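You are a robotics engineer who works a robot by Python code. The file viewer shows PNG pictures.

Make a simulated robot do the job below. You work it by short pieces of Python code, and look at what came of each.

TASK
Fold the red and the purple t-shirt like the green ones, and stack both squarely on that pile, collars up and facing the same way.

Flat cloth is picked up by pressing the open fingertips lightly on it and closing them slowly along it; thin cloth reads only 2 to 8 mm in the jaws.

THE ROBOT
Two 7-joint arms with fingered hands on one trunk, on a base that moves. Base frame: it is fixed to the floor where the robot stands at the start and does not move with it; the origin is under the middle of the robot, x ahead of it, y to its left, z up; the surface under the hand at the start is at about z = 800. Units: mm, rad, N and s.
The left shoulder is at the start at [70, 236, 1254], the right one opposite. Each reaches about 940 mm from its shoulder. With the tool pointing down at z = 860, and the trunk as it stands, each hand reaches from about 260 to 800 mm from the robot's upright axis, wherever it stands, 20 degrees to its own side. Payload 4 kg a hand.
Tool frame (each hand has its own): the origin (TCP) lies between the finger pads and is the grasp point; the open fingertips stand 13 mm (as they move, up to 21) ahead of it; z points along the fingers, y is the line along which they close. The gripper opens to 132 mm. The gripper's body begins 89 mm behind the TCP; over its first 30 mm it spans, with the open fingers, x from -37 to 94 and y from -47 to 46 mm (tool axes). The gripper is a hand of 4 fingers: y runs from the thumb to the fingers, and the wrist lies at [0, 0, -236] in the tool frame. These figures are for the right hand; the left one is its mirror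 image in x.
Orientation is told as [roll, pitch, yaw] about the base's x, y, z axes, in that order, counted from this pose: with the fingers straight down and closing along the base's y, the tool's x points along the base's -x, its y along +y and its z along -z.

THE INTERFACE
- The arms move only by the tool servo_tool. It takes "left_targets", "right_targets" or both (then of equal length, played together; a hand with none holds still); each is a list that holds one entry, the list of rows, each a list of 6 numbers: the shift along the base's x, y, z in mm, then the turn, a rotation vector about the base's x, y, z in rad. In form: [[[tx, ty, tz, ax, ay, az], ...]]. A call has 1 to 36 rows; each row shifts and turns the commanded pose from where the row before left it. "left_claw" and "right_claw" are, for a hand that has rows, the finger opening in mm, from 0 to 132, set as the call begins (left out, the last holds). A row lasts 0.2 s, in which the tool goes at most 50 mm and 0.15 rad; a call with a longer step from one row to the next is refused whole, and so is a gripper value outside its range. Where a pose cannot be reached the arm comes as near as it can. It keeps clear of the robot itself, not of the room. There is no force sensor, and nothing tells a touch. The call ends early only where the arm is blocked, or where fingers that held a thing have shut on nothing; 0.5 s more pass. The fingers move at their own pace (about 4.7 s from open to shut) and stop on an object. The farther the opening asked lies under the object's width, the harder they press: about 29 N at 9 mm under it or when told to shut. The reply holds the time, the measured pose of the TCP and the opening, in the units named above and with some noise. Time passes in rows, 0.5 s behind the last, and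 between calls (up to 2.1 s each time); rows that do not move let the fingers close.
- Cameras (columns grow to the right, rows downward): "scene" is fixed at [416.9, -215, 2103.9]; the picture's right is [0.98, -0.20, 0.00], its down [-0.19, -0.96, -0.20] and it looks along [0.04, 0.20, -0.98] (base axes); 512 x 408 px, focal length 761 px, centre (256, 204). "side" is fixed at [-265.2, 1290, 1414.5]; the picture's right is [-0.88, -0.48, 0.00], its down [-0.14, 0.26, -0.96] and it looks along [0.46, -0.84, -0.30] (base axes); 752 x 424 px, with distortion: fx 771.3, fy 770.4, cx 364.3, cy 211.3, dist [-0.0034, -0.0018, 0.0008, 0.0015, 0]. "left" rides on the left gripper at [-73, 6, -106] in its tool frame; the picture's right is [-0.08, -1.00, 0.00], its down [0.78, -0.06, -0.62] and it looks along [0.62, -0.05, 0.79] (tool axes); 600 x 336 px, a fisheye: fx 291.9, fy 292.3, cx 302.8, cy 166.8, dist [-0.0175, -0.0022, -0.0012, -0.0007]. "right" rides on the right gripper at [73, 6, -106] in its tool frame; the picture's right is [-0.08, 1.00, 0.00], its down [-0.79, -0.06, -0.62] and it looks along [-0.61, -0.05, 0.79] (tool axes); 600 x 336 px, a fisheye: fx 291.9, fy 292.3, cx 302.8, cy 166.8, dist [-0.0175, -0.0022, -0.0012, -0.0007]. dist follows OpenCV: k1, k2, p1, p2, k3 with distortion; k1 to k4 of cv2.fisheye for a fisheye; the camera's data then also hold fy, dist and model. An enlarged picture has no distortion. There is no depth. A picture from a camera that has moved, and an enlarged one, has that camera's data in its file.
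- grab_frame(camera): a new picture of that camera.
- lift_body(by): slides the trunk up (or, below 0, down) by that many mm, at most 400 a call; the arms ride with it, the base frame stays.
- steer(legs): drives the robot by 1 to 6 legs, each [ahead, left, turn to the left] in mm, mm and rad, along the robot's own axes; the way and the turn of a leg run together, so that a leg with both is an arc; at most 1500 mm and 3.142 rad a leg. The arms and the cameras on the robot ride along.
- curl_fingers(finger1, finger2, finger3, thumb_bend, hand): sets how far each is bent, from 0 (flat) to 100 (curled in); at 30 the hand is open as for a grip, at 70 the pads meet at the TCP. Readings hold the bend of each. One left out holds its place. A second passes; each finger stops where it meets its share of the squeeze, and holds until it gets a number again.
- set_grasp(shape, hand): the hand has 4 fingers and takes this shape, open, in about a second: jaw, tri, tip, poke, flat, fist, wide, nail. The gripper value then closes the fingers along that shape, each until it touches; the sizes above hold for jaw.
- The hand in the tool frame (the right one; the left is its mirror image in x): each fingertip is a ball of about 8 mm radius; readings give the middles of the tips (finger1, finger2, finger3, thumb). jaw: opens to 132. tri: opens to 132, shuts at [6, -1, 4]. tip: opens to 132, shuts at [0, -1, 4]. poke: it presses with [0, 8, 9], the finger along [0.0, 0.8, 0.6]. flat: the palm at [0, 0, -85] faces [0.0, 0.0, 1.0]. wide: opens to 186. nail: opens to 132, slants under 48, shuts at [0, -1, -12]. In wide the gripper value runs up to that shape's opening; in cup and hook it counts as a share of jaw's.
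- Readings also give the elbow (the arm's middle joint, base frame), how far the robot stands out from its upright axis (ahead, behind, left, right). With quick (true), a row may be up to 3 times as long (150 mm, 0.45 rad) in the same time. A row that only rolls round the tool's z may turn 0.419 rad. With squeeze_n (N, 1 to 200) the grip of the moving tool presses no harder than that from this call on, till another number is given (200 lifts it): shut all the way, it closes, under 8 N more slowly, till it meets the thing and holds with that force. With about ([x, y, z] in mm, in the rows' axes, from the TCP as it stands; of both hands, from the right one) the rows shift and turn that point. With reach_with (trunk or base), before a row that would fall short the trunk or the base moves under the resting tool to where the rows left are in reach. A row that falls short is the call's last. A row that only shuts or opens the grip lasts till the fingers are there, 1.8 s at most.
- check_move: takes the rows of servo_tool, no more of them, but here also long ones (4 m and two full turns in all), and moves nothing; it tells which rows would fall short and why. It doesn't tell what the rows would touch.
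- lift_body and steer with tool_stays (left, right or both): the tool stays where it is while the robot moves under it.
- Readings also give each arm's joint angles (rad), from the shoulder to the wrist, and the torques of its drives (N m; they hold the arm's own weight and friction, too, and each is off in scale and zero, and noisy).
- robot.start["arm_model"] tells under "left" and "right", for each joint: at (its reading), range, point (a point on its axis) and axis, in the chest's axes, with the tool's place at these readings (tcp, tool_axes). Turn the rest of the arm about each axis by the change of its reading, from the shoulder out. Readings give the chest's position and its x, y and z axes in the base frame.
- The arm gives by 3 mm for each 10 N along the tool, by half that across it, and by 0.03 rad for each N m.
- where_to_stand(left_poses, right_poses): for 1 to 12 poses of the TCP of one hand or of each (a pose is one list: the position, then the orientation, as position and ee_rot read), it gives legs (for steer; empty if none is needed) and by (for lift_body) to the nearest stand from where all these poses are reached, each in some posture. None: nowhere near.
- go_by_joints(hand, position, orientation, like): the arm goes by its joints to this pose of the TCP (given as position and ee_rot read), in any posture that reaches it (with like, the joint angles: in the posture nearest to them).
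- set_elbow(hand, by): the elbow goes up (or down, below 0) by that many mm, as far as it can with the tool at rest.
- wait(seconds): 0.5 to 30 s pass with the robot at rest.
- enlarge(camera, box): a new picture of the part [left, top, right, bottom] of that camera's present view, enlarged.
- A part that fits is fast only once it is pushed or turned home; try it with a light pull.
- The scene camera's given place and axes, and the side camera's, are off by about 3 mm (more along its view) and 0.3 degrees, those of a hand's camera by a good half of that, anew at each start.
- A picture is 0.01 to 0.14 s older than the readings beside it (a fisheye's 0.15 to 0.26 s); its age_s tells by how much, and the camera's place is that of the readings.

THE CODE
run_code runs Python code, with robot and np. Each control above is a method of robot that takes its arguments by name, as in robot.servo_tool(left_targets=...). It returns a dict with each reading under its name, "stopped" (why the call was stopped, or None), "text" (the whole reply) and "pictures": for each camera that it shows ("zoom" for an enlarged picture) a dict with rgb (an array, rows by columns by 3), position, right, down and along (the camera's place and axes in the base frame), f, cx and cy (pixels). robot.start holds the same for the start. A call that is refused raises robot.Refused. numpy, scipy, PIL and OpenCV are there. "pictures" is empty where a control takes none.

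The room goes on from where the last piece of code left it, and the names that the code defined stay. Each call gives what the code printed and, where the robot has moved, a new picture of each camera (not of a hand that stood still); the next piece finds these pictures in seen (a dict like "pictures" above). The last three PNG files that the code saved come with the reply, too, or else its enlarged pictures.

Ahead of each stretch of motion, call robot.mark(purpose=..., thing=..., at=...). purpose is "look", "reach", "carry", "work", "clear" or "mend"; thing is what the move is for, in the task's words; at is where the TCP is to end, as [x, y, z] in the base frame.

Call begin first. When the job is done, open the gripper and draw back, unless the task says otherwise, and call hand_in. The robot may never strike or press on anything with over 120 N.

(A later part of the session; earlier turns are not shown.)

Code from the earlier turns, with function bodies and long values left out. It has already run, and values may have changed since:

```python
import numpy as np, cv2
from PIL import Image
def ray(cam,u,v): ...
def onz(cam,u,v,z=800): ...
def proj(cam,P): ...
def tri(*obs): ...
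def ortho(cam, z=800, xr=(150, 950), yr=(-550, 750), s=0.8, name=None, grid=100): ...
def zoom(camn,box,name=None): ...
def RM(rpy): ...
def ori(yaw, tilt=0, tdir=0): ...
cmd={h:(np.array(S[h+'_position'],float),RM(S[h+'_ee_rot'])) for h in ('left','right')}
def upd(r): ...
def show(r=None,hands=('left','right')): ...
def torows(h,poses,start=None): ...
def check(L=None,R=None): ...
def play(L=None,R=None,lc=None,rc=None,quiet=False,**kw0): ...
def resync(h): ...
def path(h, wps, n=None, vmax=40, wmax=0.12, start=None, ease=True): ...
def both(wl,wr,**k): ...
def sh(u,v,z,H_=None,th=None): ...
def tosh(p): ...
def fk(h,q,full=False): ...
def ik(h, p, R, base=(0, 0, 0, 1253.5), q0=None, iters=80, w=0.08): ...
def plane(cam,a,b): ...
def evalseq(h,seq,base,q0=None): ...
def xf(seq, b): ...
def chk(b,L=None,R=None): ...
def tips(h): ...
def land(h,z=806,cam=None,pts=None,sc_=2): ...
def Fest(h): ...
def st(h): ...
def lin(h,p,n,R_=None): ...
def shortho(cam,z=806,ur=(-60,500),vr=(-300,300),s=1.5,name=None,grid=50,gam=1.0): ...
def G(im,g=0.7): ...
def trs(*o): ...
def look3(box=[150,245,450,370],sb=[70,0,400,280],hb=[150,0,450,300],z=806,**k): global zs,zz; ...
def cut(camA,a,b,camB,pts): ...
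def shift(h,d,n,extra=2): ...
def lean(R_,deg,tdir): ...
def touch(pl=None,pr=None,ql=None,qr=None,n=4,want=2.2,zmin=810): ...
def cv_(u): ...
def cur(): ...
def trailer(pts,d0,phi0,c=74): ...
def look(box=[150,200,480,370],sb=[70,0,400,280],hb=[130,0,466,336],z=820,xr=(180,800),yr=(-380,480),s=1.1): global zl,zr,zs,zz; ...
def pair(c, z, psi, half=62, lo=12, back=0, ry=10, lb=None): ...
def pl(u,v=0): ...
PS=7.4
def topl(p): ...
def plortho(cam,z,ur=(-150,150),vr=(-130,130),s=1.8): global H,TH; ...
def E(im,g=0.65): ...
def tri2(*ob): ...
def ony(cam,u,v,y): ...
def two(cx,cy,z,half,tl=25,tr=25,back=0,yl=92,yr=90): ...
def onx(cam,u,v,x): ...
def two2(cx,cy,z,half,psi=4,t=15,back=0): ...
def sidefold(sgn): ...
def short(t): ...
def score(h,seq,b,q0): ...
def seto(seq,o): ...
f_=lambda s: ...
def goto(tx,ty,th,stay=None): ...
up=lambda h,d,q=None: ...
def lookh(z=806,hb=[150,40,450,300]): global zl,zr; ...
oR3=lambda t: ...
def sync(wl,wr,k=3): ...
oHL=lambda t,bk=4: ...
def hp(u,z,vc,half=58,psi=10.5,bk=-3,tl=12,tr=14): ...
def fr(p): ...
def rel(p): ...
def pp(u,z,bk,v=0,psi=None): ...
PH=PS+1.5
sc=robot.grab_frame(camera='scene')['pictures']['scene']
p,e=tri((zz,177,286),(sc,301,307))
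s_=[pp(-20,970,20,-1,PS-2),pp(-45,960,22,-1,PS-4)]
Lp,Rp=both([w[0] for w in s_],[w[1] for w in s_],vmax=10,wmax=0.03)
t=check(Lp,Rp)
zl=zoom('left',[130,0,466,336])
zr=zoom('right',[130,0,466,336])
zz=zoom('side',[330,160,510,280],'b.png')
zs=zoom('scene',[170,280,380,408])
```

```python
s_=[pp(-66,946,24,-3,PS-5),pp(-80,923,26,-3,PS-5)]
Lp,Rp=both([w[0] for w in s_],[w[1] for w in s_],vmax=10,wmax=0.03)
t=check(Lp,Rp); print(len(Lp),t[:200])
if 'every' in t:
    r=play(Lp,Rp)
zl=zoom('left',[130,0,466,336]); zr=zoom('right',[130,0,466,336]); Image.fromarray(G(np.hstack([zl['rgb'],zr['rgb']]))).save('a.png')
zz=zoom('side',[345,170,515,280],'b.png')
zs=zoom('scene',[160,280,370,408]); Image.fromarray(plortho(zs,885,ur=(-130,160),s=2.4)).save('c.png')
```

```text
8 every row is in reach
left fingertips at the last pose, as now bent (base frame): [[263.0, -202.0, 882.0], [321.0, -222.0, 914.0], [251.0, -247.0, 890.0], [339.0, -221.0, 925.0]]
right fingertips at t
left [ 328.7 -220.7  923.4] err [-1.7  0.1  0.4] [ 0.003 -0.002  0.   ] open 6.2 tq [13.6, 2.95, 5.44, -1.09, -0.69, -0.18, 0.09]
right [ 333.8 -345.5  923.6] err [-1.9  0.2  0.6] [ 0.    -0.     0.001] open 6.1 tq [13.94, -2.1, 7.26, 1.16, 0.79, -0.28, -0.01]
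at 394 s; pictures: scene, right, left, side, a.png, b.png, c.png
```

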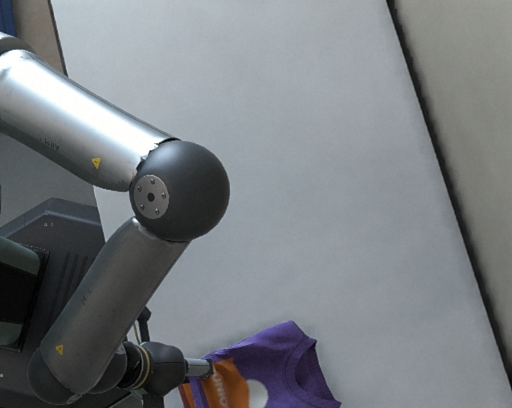

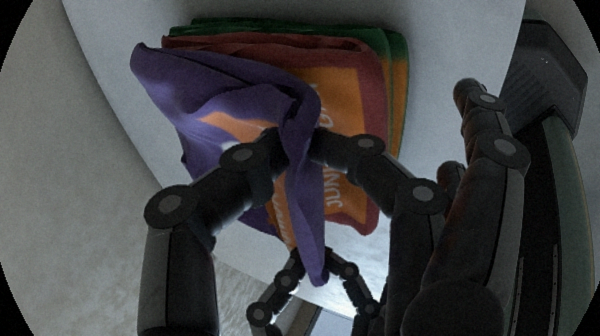

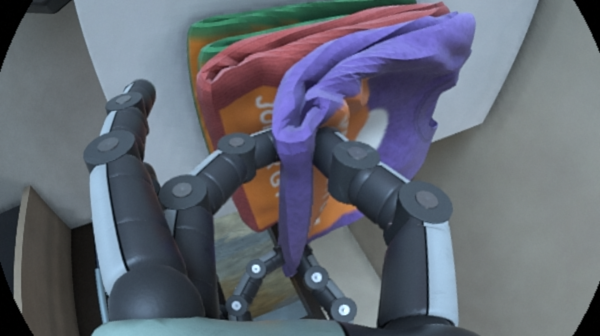

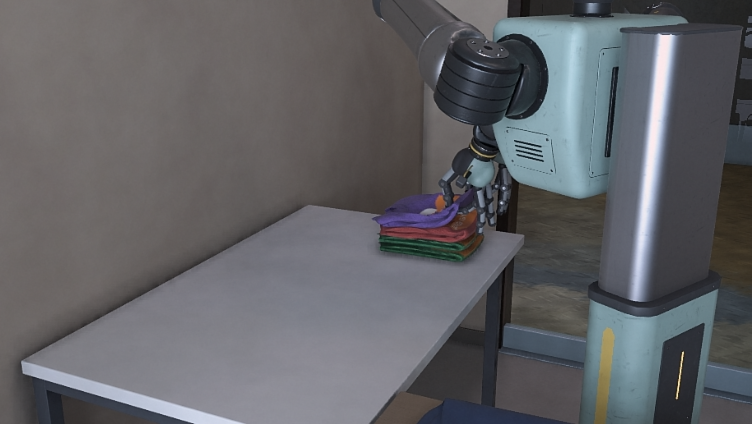

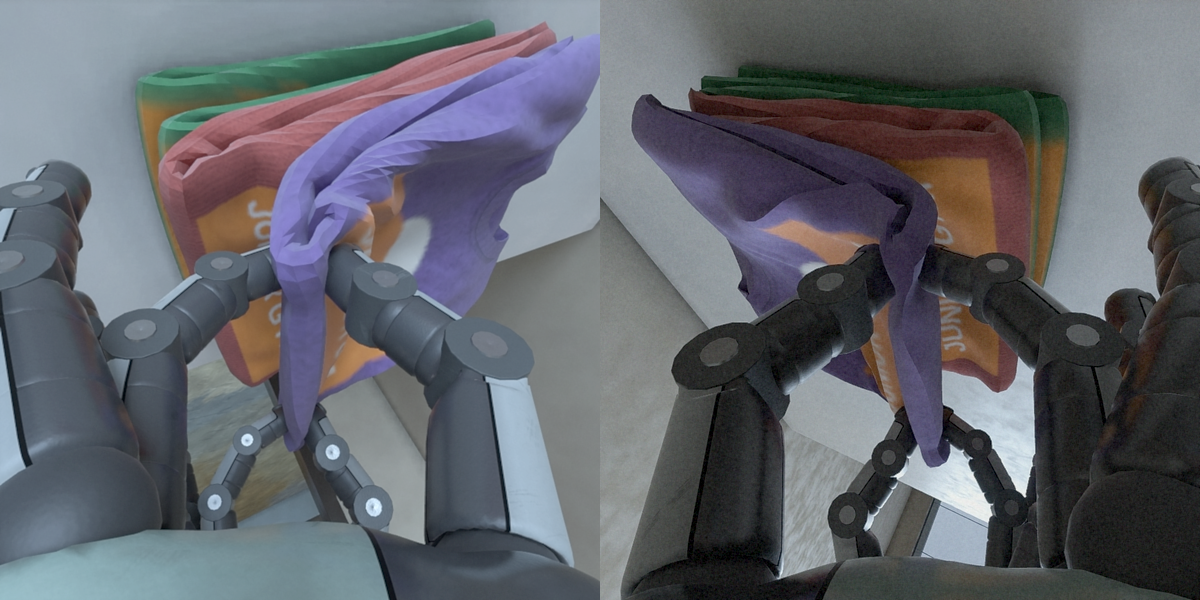

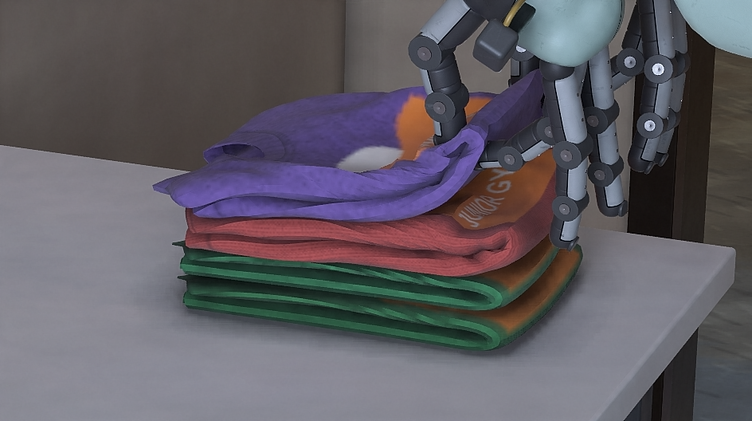

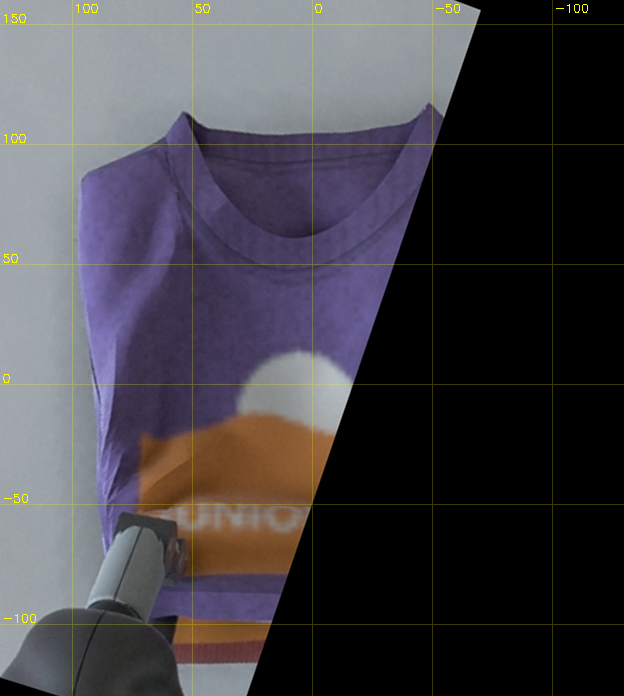

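```python
a=pp(-85,919,26,-3,PS-4.5)
play(lin('left',a[0][0],2,a[0][1]),lin('right',a[1][0],2,a[1][1]),quiet=True)
s_=[pp(-95,918,25,-3,PS-4.5),pp(-118,919,22,-3,PS-4.5),pp(-134,926,19,-3,PS-4.5),pp(-142,985,8,-3,PS-4.5)]
Lp,Rp=both([w[0] for w in s_],[w[1] for w in s_],vmax=11,wmax=0.05)
Lp=[cmd['left']]*4+Lp; Rp=[cmd['right']]*4+Rp
t=check(Lp,Rp); print(len(Lp),' | '.join(l[:250] for l in t.split('\n') if 'fingertips' not in l))
if 'every' in t:
    robot.mark(purpose='clear',thing='folded purple t-shirt',at=s_[-1][1][0].tolist())
    r=play(Lp,Rp,lc=34,rc=34)
zl=zoom('left',[200,0,536,336]); zr=zoom('right',[64,0,400,336]); Image.fromarray(G(np.hstack([zl['rgb'],zr['rgb']]))).save('a.png')
zz=zoom('side',[345,170,515,280],'b.png')
zs=zoom('scene',[160,280,370,408]); Image.fromarray(plortho(zs,900,ur=(-130,160),s=2.4)).save('c.png')
```

```text
17 every row is in reach
left [ 266.9 -229.2  985.8] err [-1.5 -0.4  0.8] [-0.002 -0.     0.   ] open 34.8 tq [14.33, 2.66, 7.46, -2.16, 0.0, -0.17, 0.07]
right [ 273.8 -354.   985.5] err [-0.9 -0.3  0.5] [-0.001 -0.    -0.003] open 34.3 tq [12.91, -4.12, 7.24, -1.42, 0.41, 0.09, -0.05]
at 399 s; pictures: scene, right, left, side, a.png, b.png, c.png
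```

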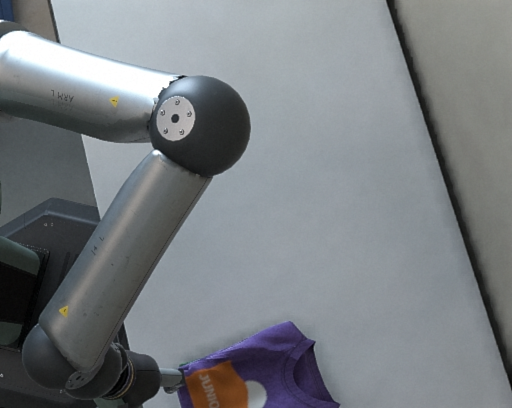

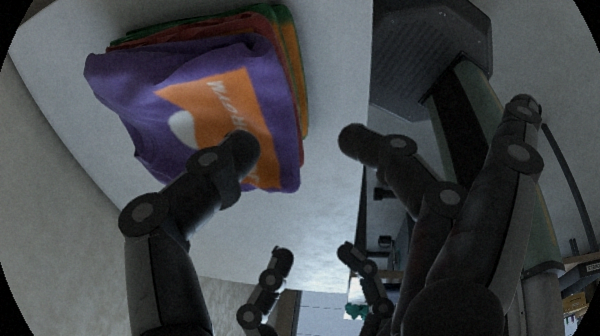

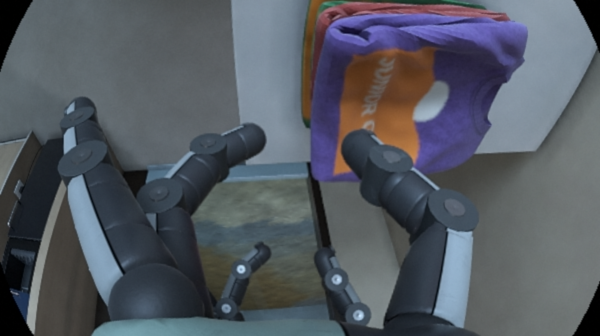

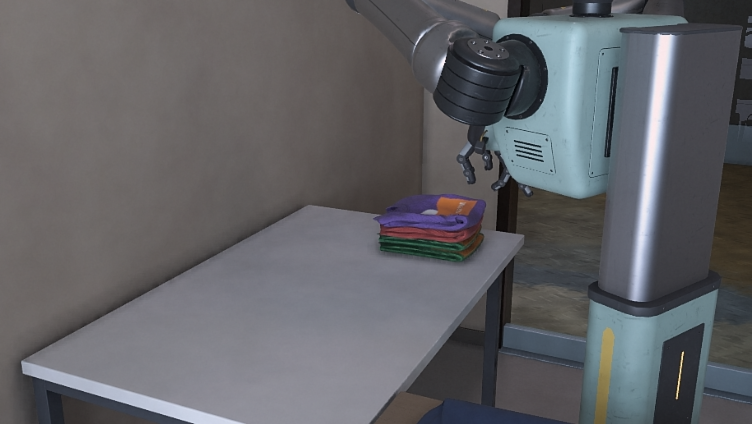

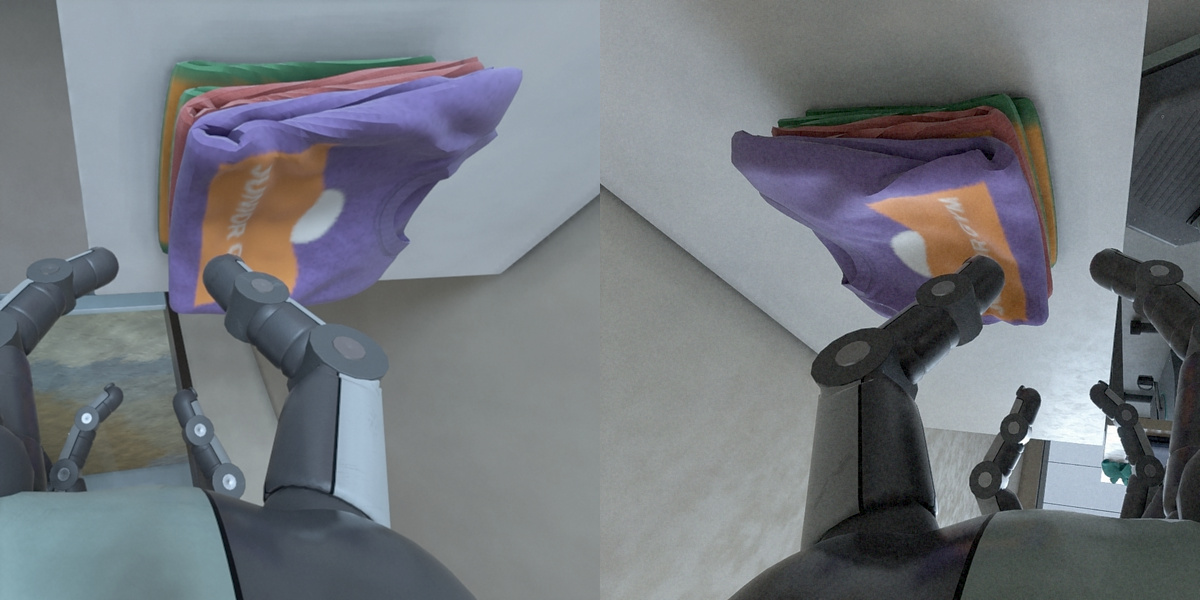

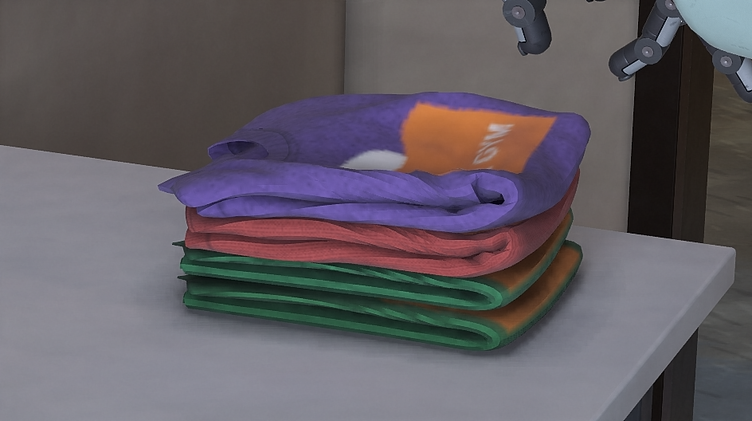

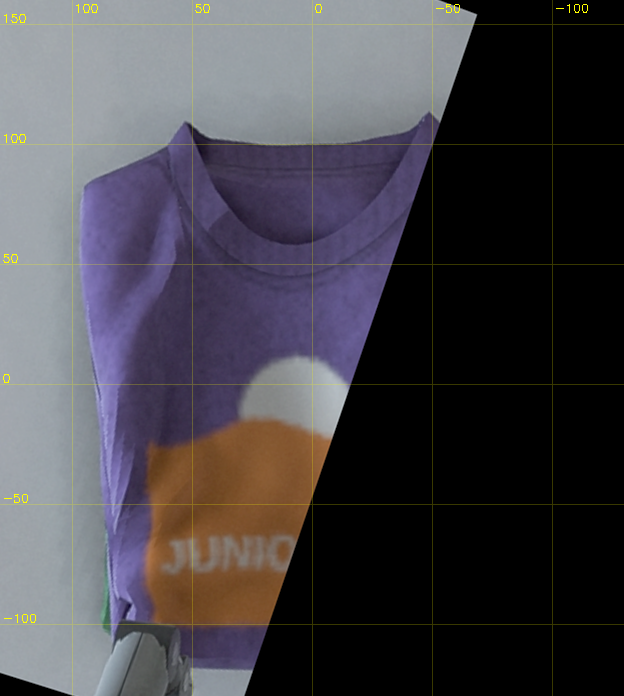

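```python
zl=zoom('left',[280,0,540,200]); zr=zoom('right',[70,0,330,200])
h_=min(zl['rgb'].shape[0],zr['rgb'].shape[0])
Image.fromarray(G(np.hstack([zl['rgb'][:h_],zr['rgb'][:h_]]),0.7)).save('a.png'); print(zl['rgb'].shape)
zz=zoom('side',[365,185,495,270]); Image.fromarray(G(zz['rgb'],0.8)).save('b.png')
```

```text
(600, 600, 3)
at 399 s; pictures: a.png, b.png
```

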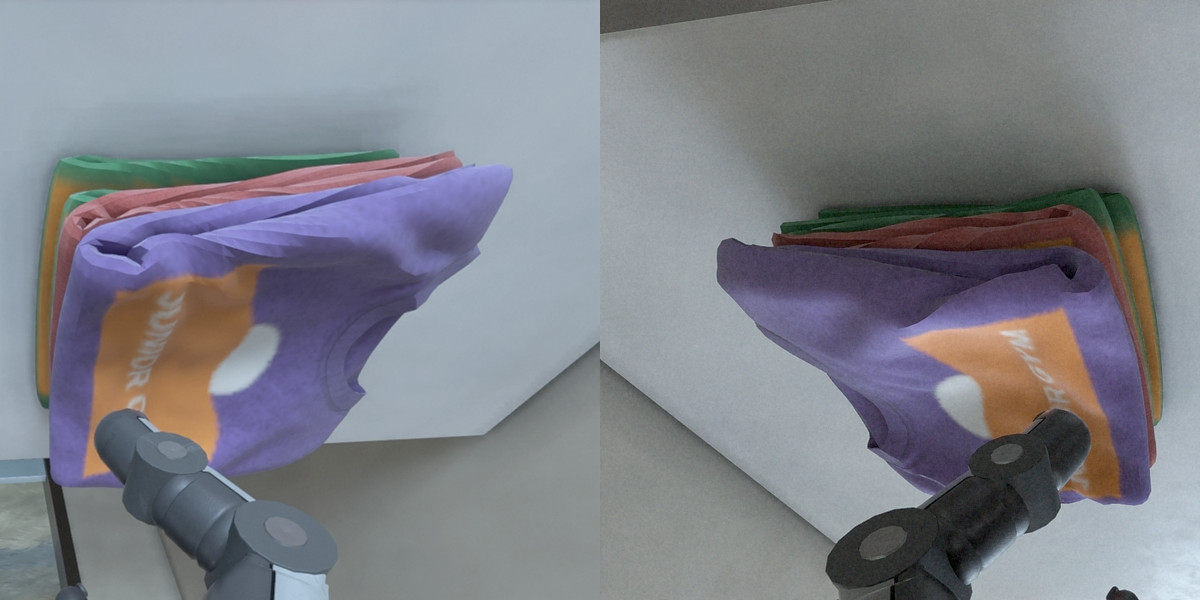

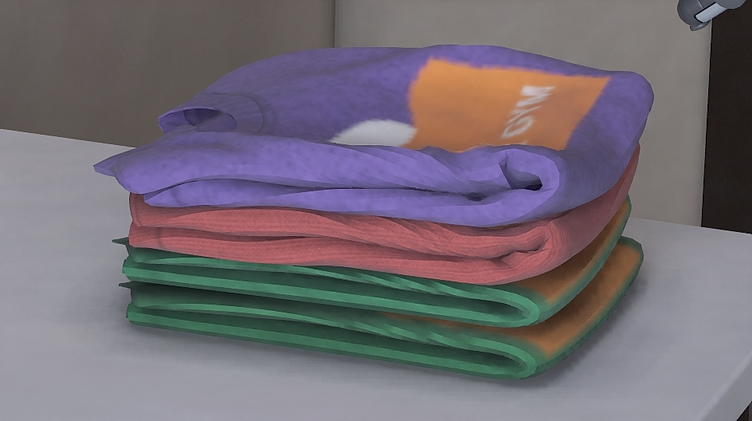

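```python
a=pair(pl(-146,-3),1050,PS-4.5,half=80,lo=12,back=4,ry=0)
Lp,Rp=both([a[0]],[a[1]],vmax=14)
t=check(Lp,Rp); print(len(Lp),' | '.join(l[:250] for l in t.split('\n') if 'fingertips' not in l))
robot.mark(purpose='clear',thing='pile of t-shirts',at=(a[1][0]+[-150,0,0]).tolist())
if 'every' in t:
    r=play(Lp,Rp,lc=90,rc=90)
    if not r['stopped']:
        goto(-175,5,-0.432); show()
zz=zoom('side',[345,170,515,280],'b.png')
zs=zoom('scene',[160,280,370,408]); Image.fromarray(plortho(zs,900,ur=(-140,150),s=2.4)).save('c.png')
Image.fromarray(G(np.hstack([robot.grab_frame(camera=h)['pictures'][h]['rgb'] for h in ('left','right')]))).save('a.png')
```

```text
7 every row is in reach
left [ 262.3 -211.9 1051.3] err [-1.3 -0.   1.3] [ 0.001 -0.005 -0.001] open 89.8 tq [13.17, 2.45, 6.74, -4.06, 0.15, -0.17, 0.07]
right [ 270.1 -372.5 1051. ] err [-1.5 -0.8  1. ] [-0.001  0.    -0.004] open 87.7 tq [14.33, -5.21, 7.52, -2.22, 0.15, 0.27, 0.15]
steer None [-180.2, 10.8, -0.433] [-175.7, 4.5, 1255.0]
left [ 109.4 -211.3 1051.3] err [0. 0. 0.] [0. 0. 0.] open 89.9 tq [12.67, 3.24, 6.91, -4.07, 0.27, -0.23, 0.07]
right [ 117.2 -371.9 1051. ] err [0. 0. 0.] [0. 0. 0.] open 87.7 tq [13.34, -5.29, 7.53, -2.07, 0.36, 0.26, 0.0]
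at 403 s; pictures: scene, right, left, side, b.png, c.png, a.png
```

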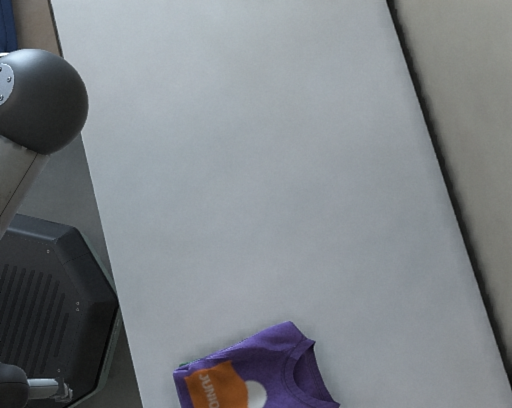

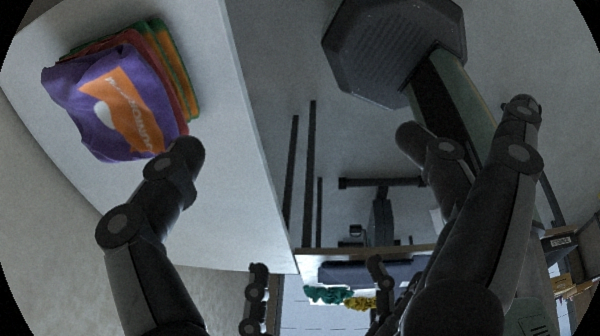

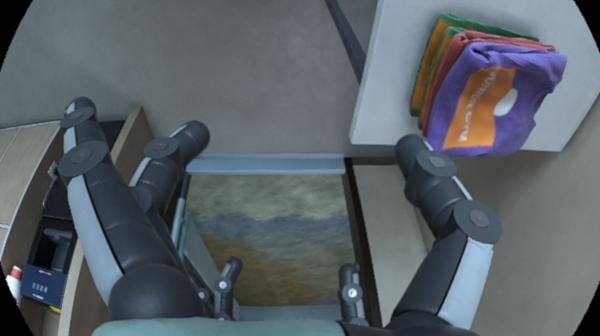

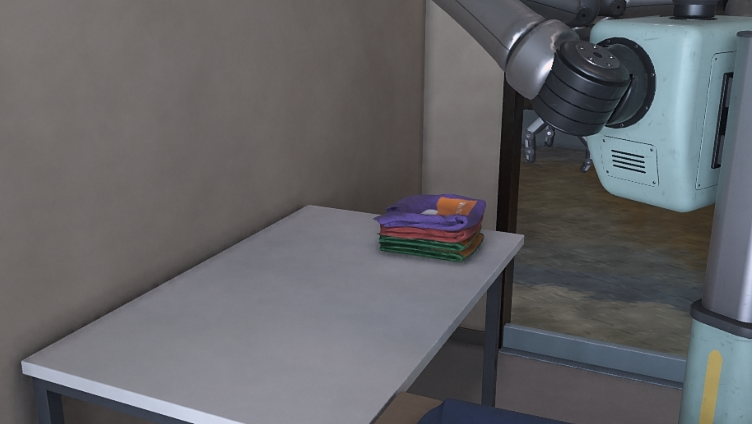

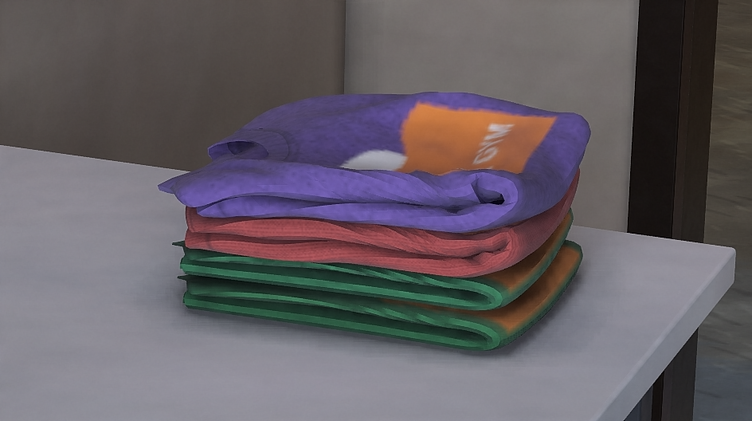

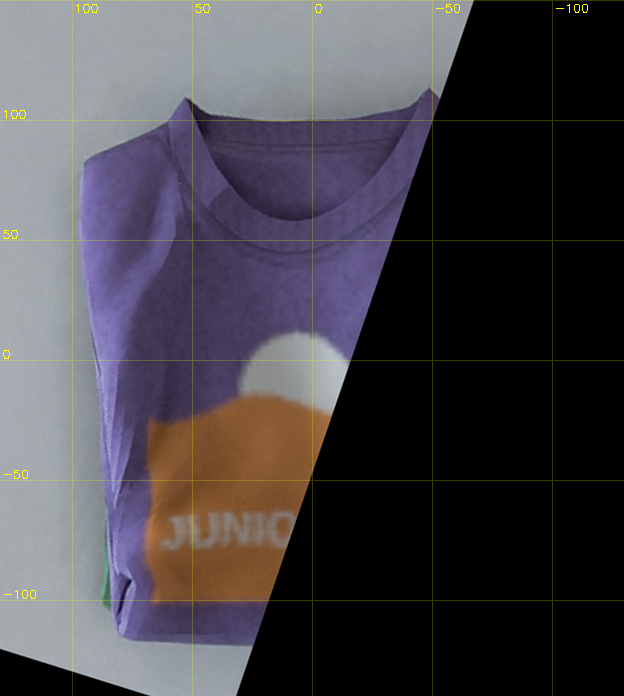

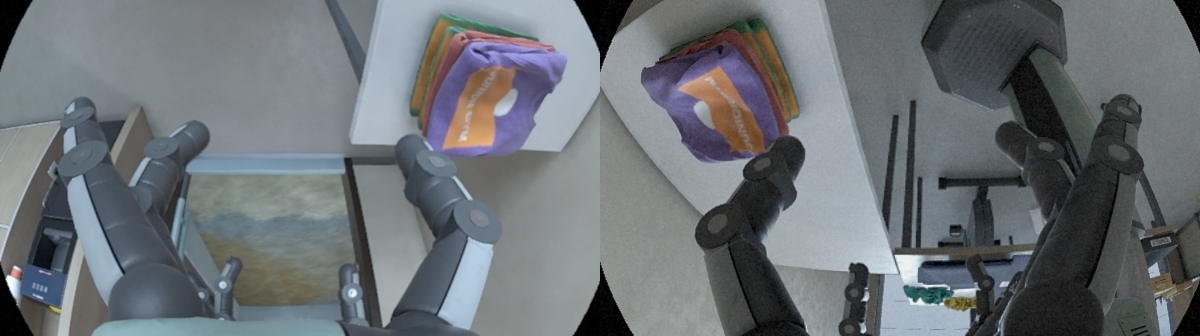

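Request:
hand_in()

```text
Handed in.
```

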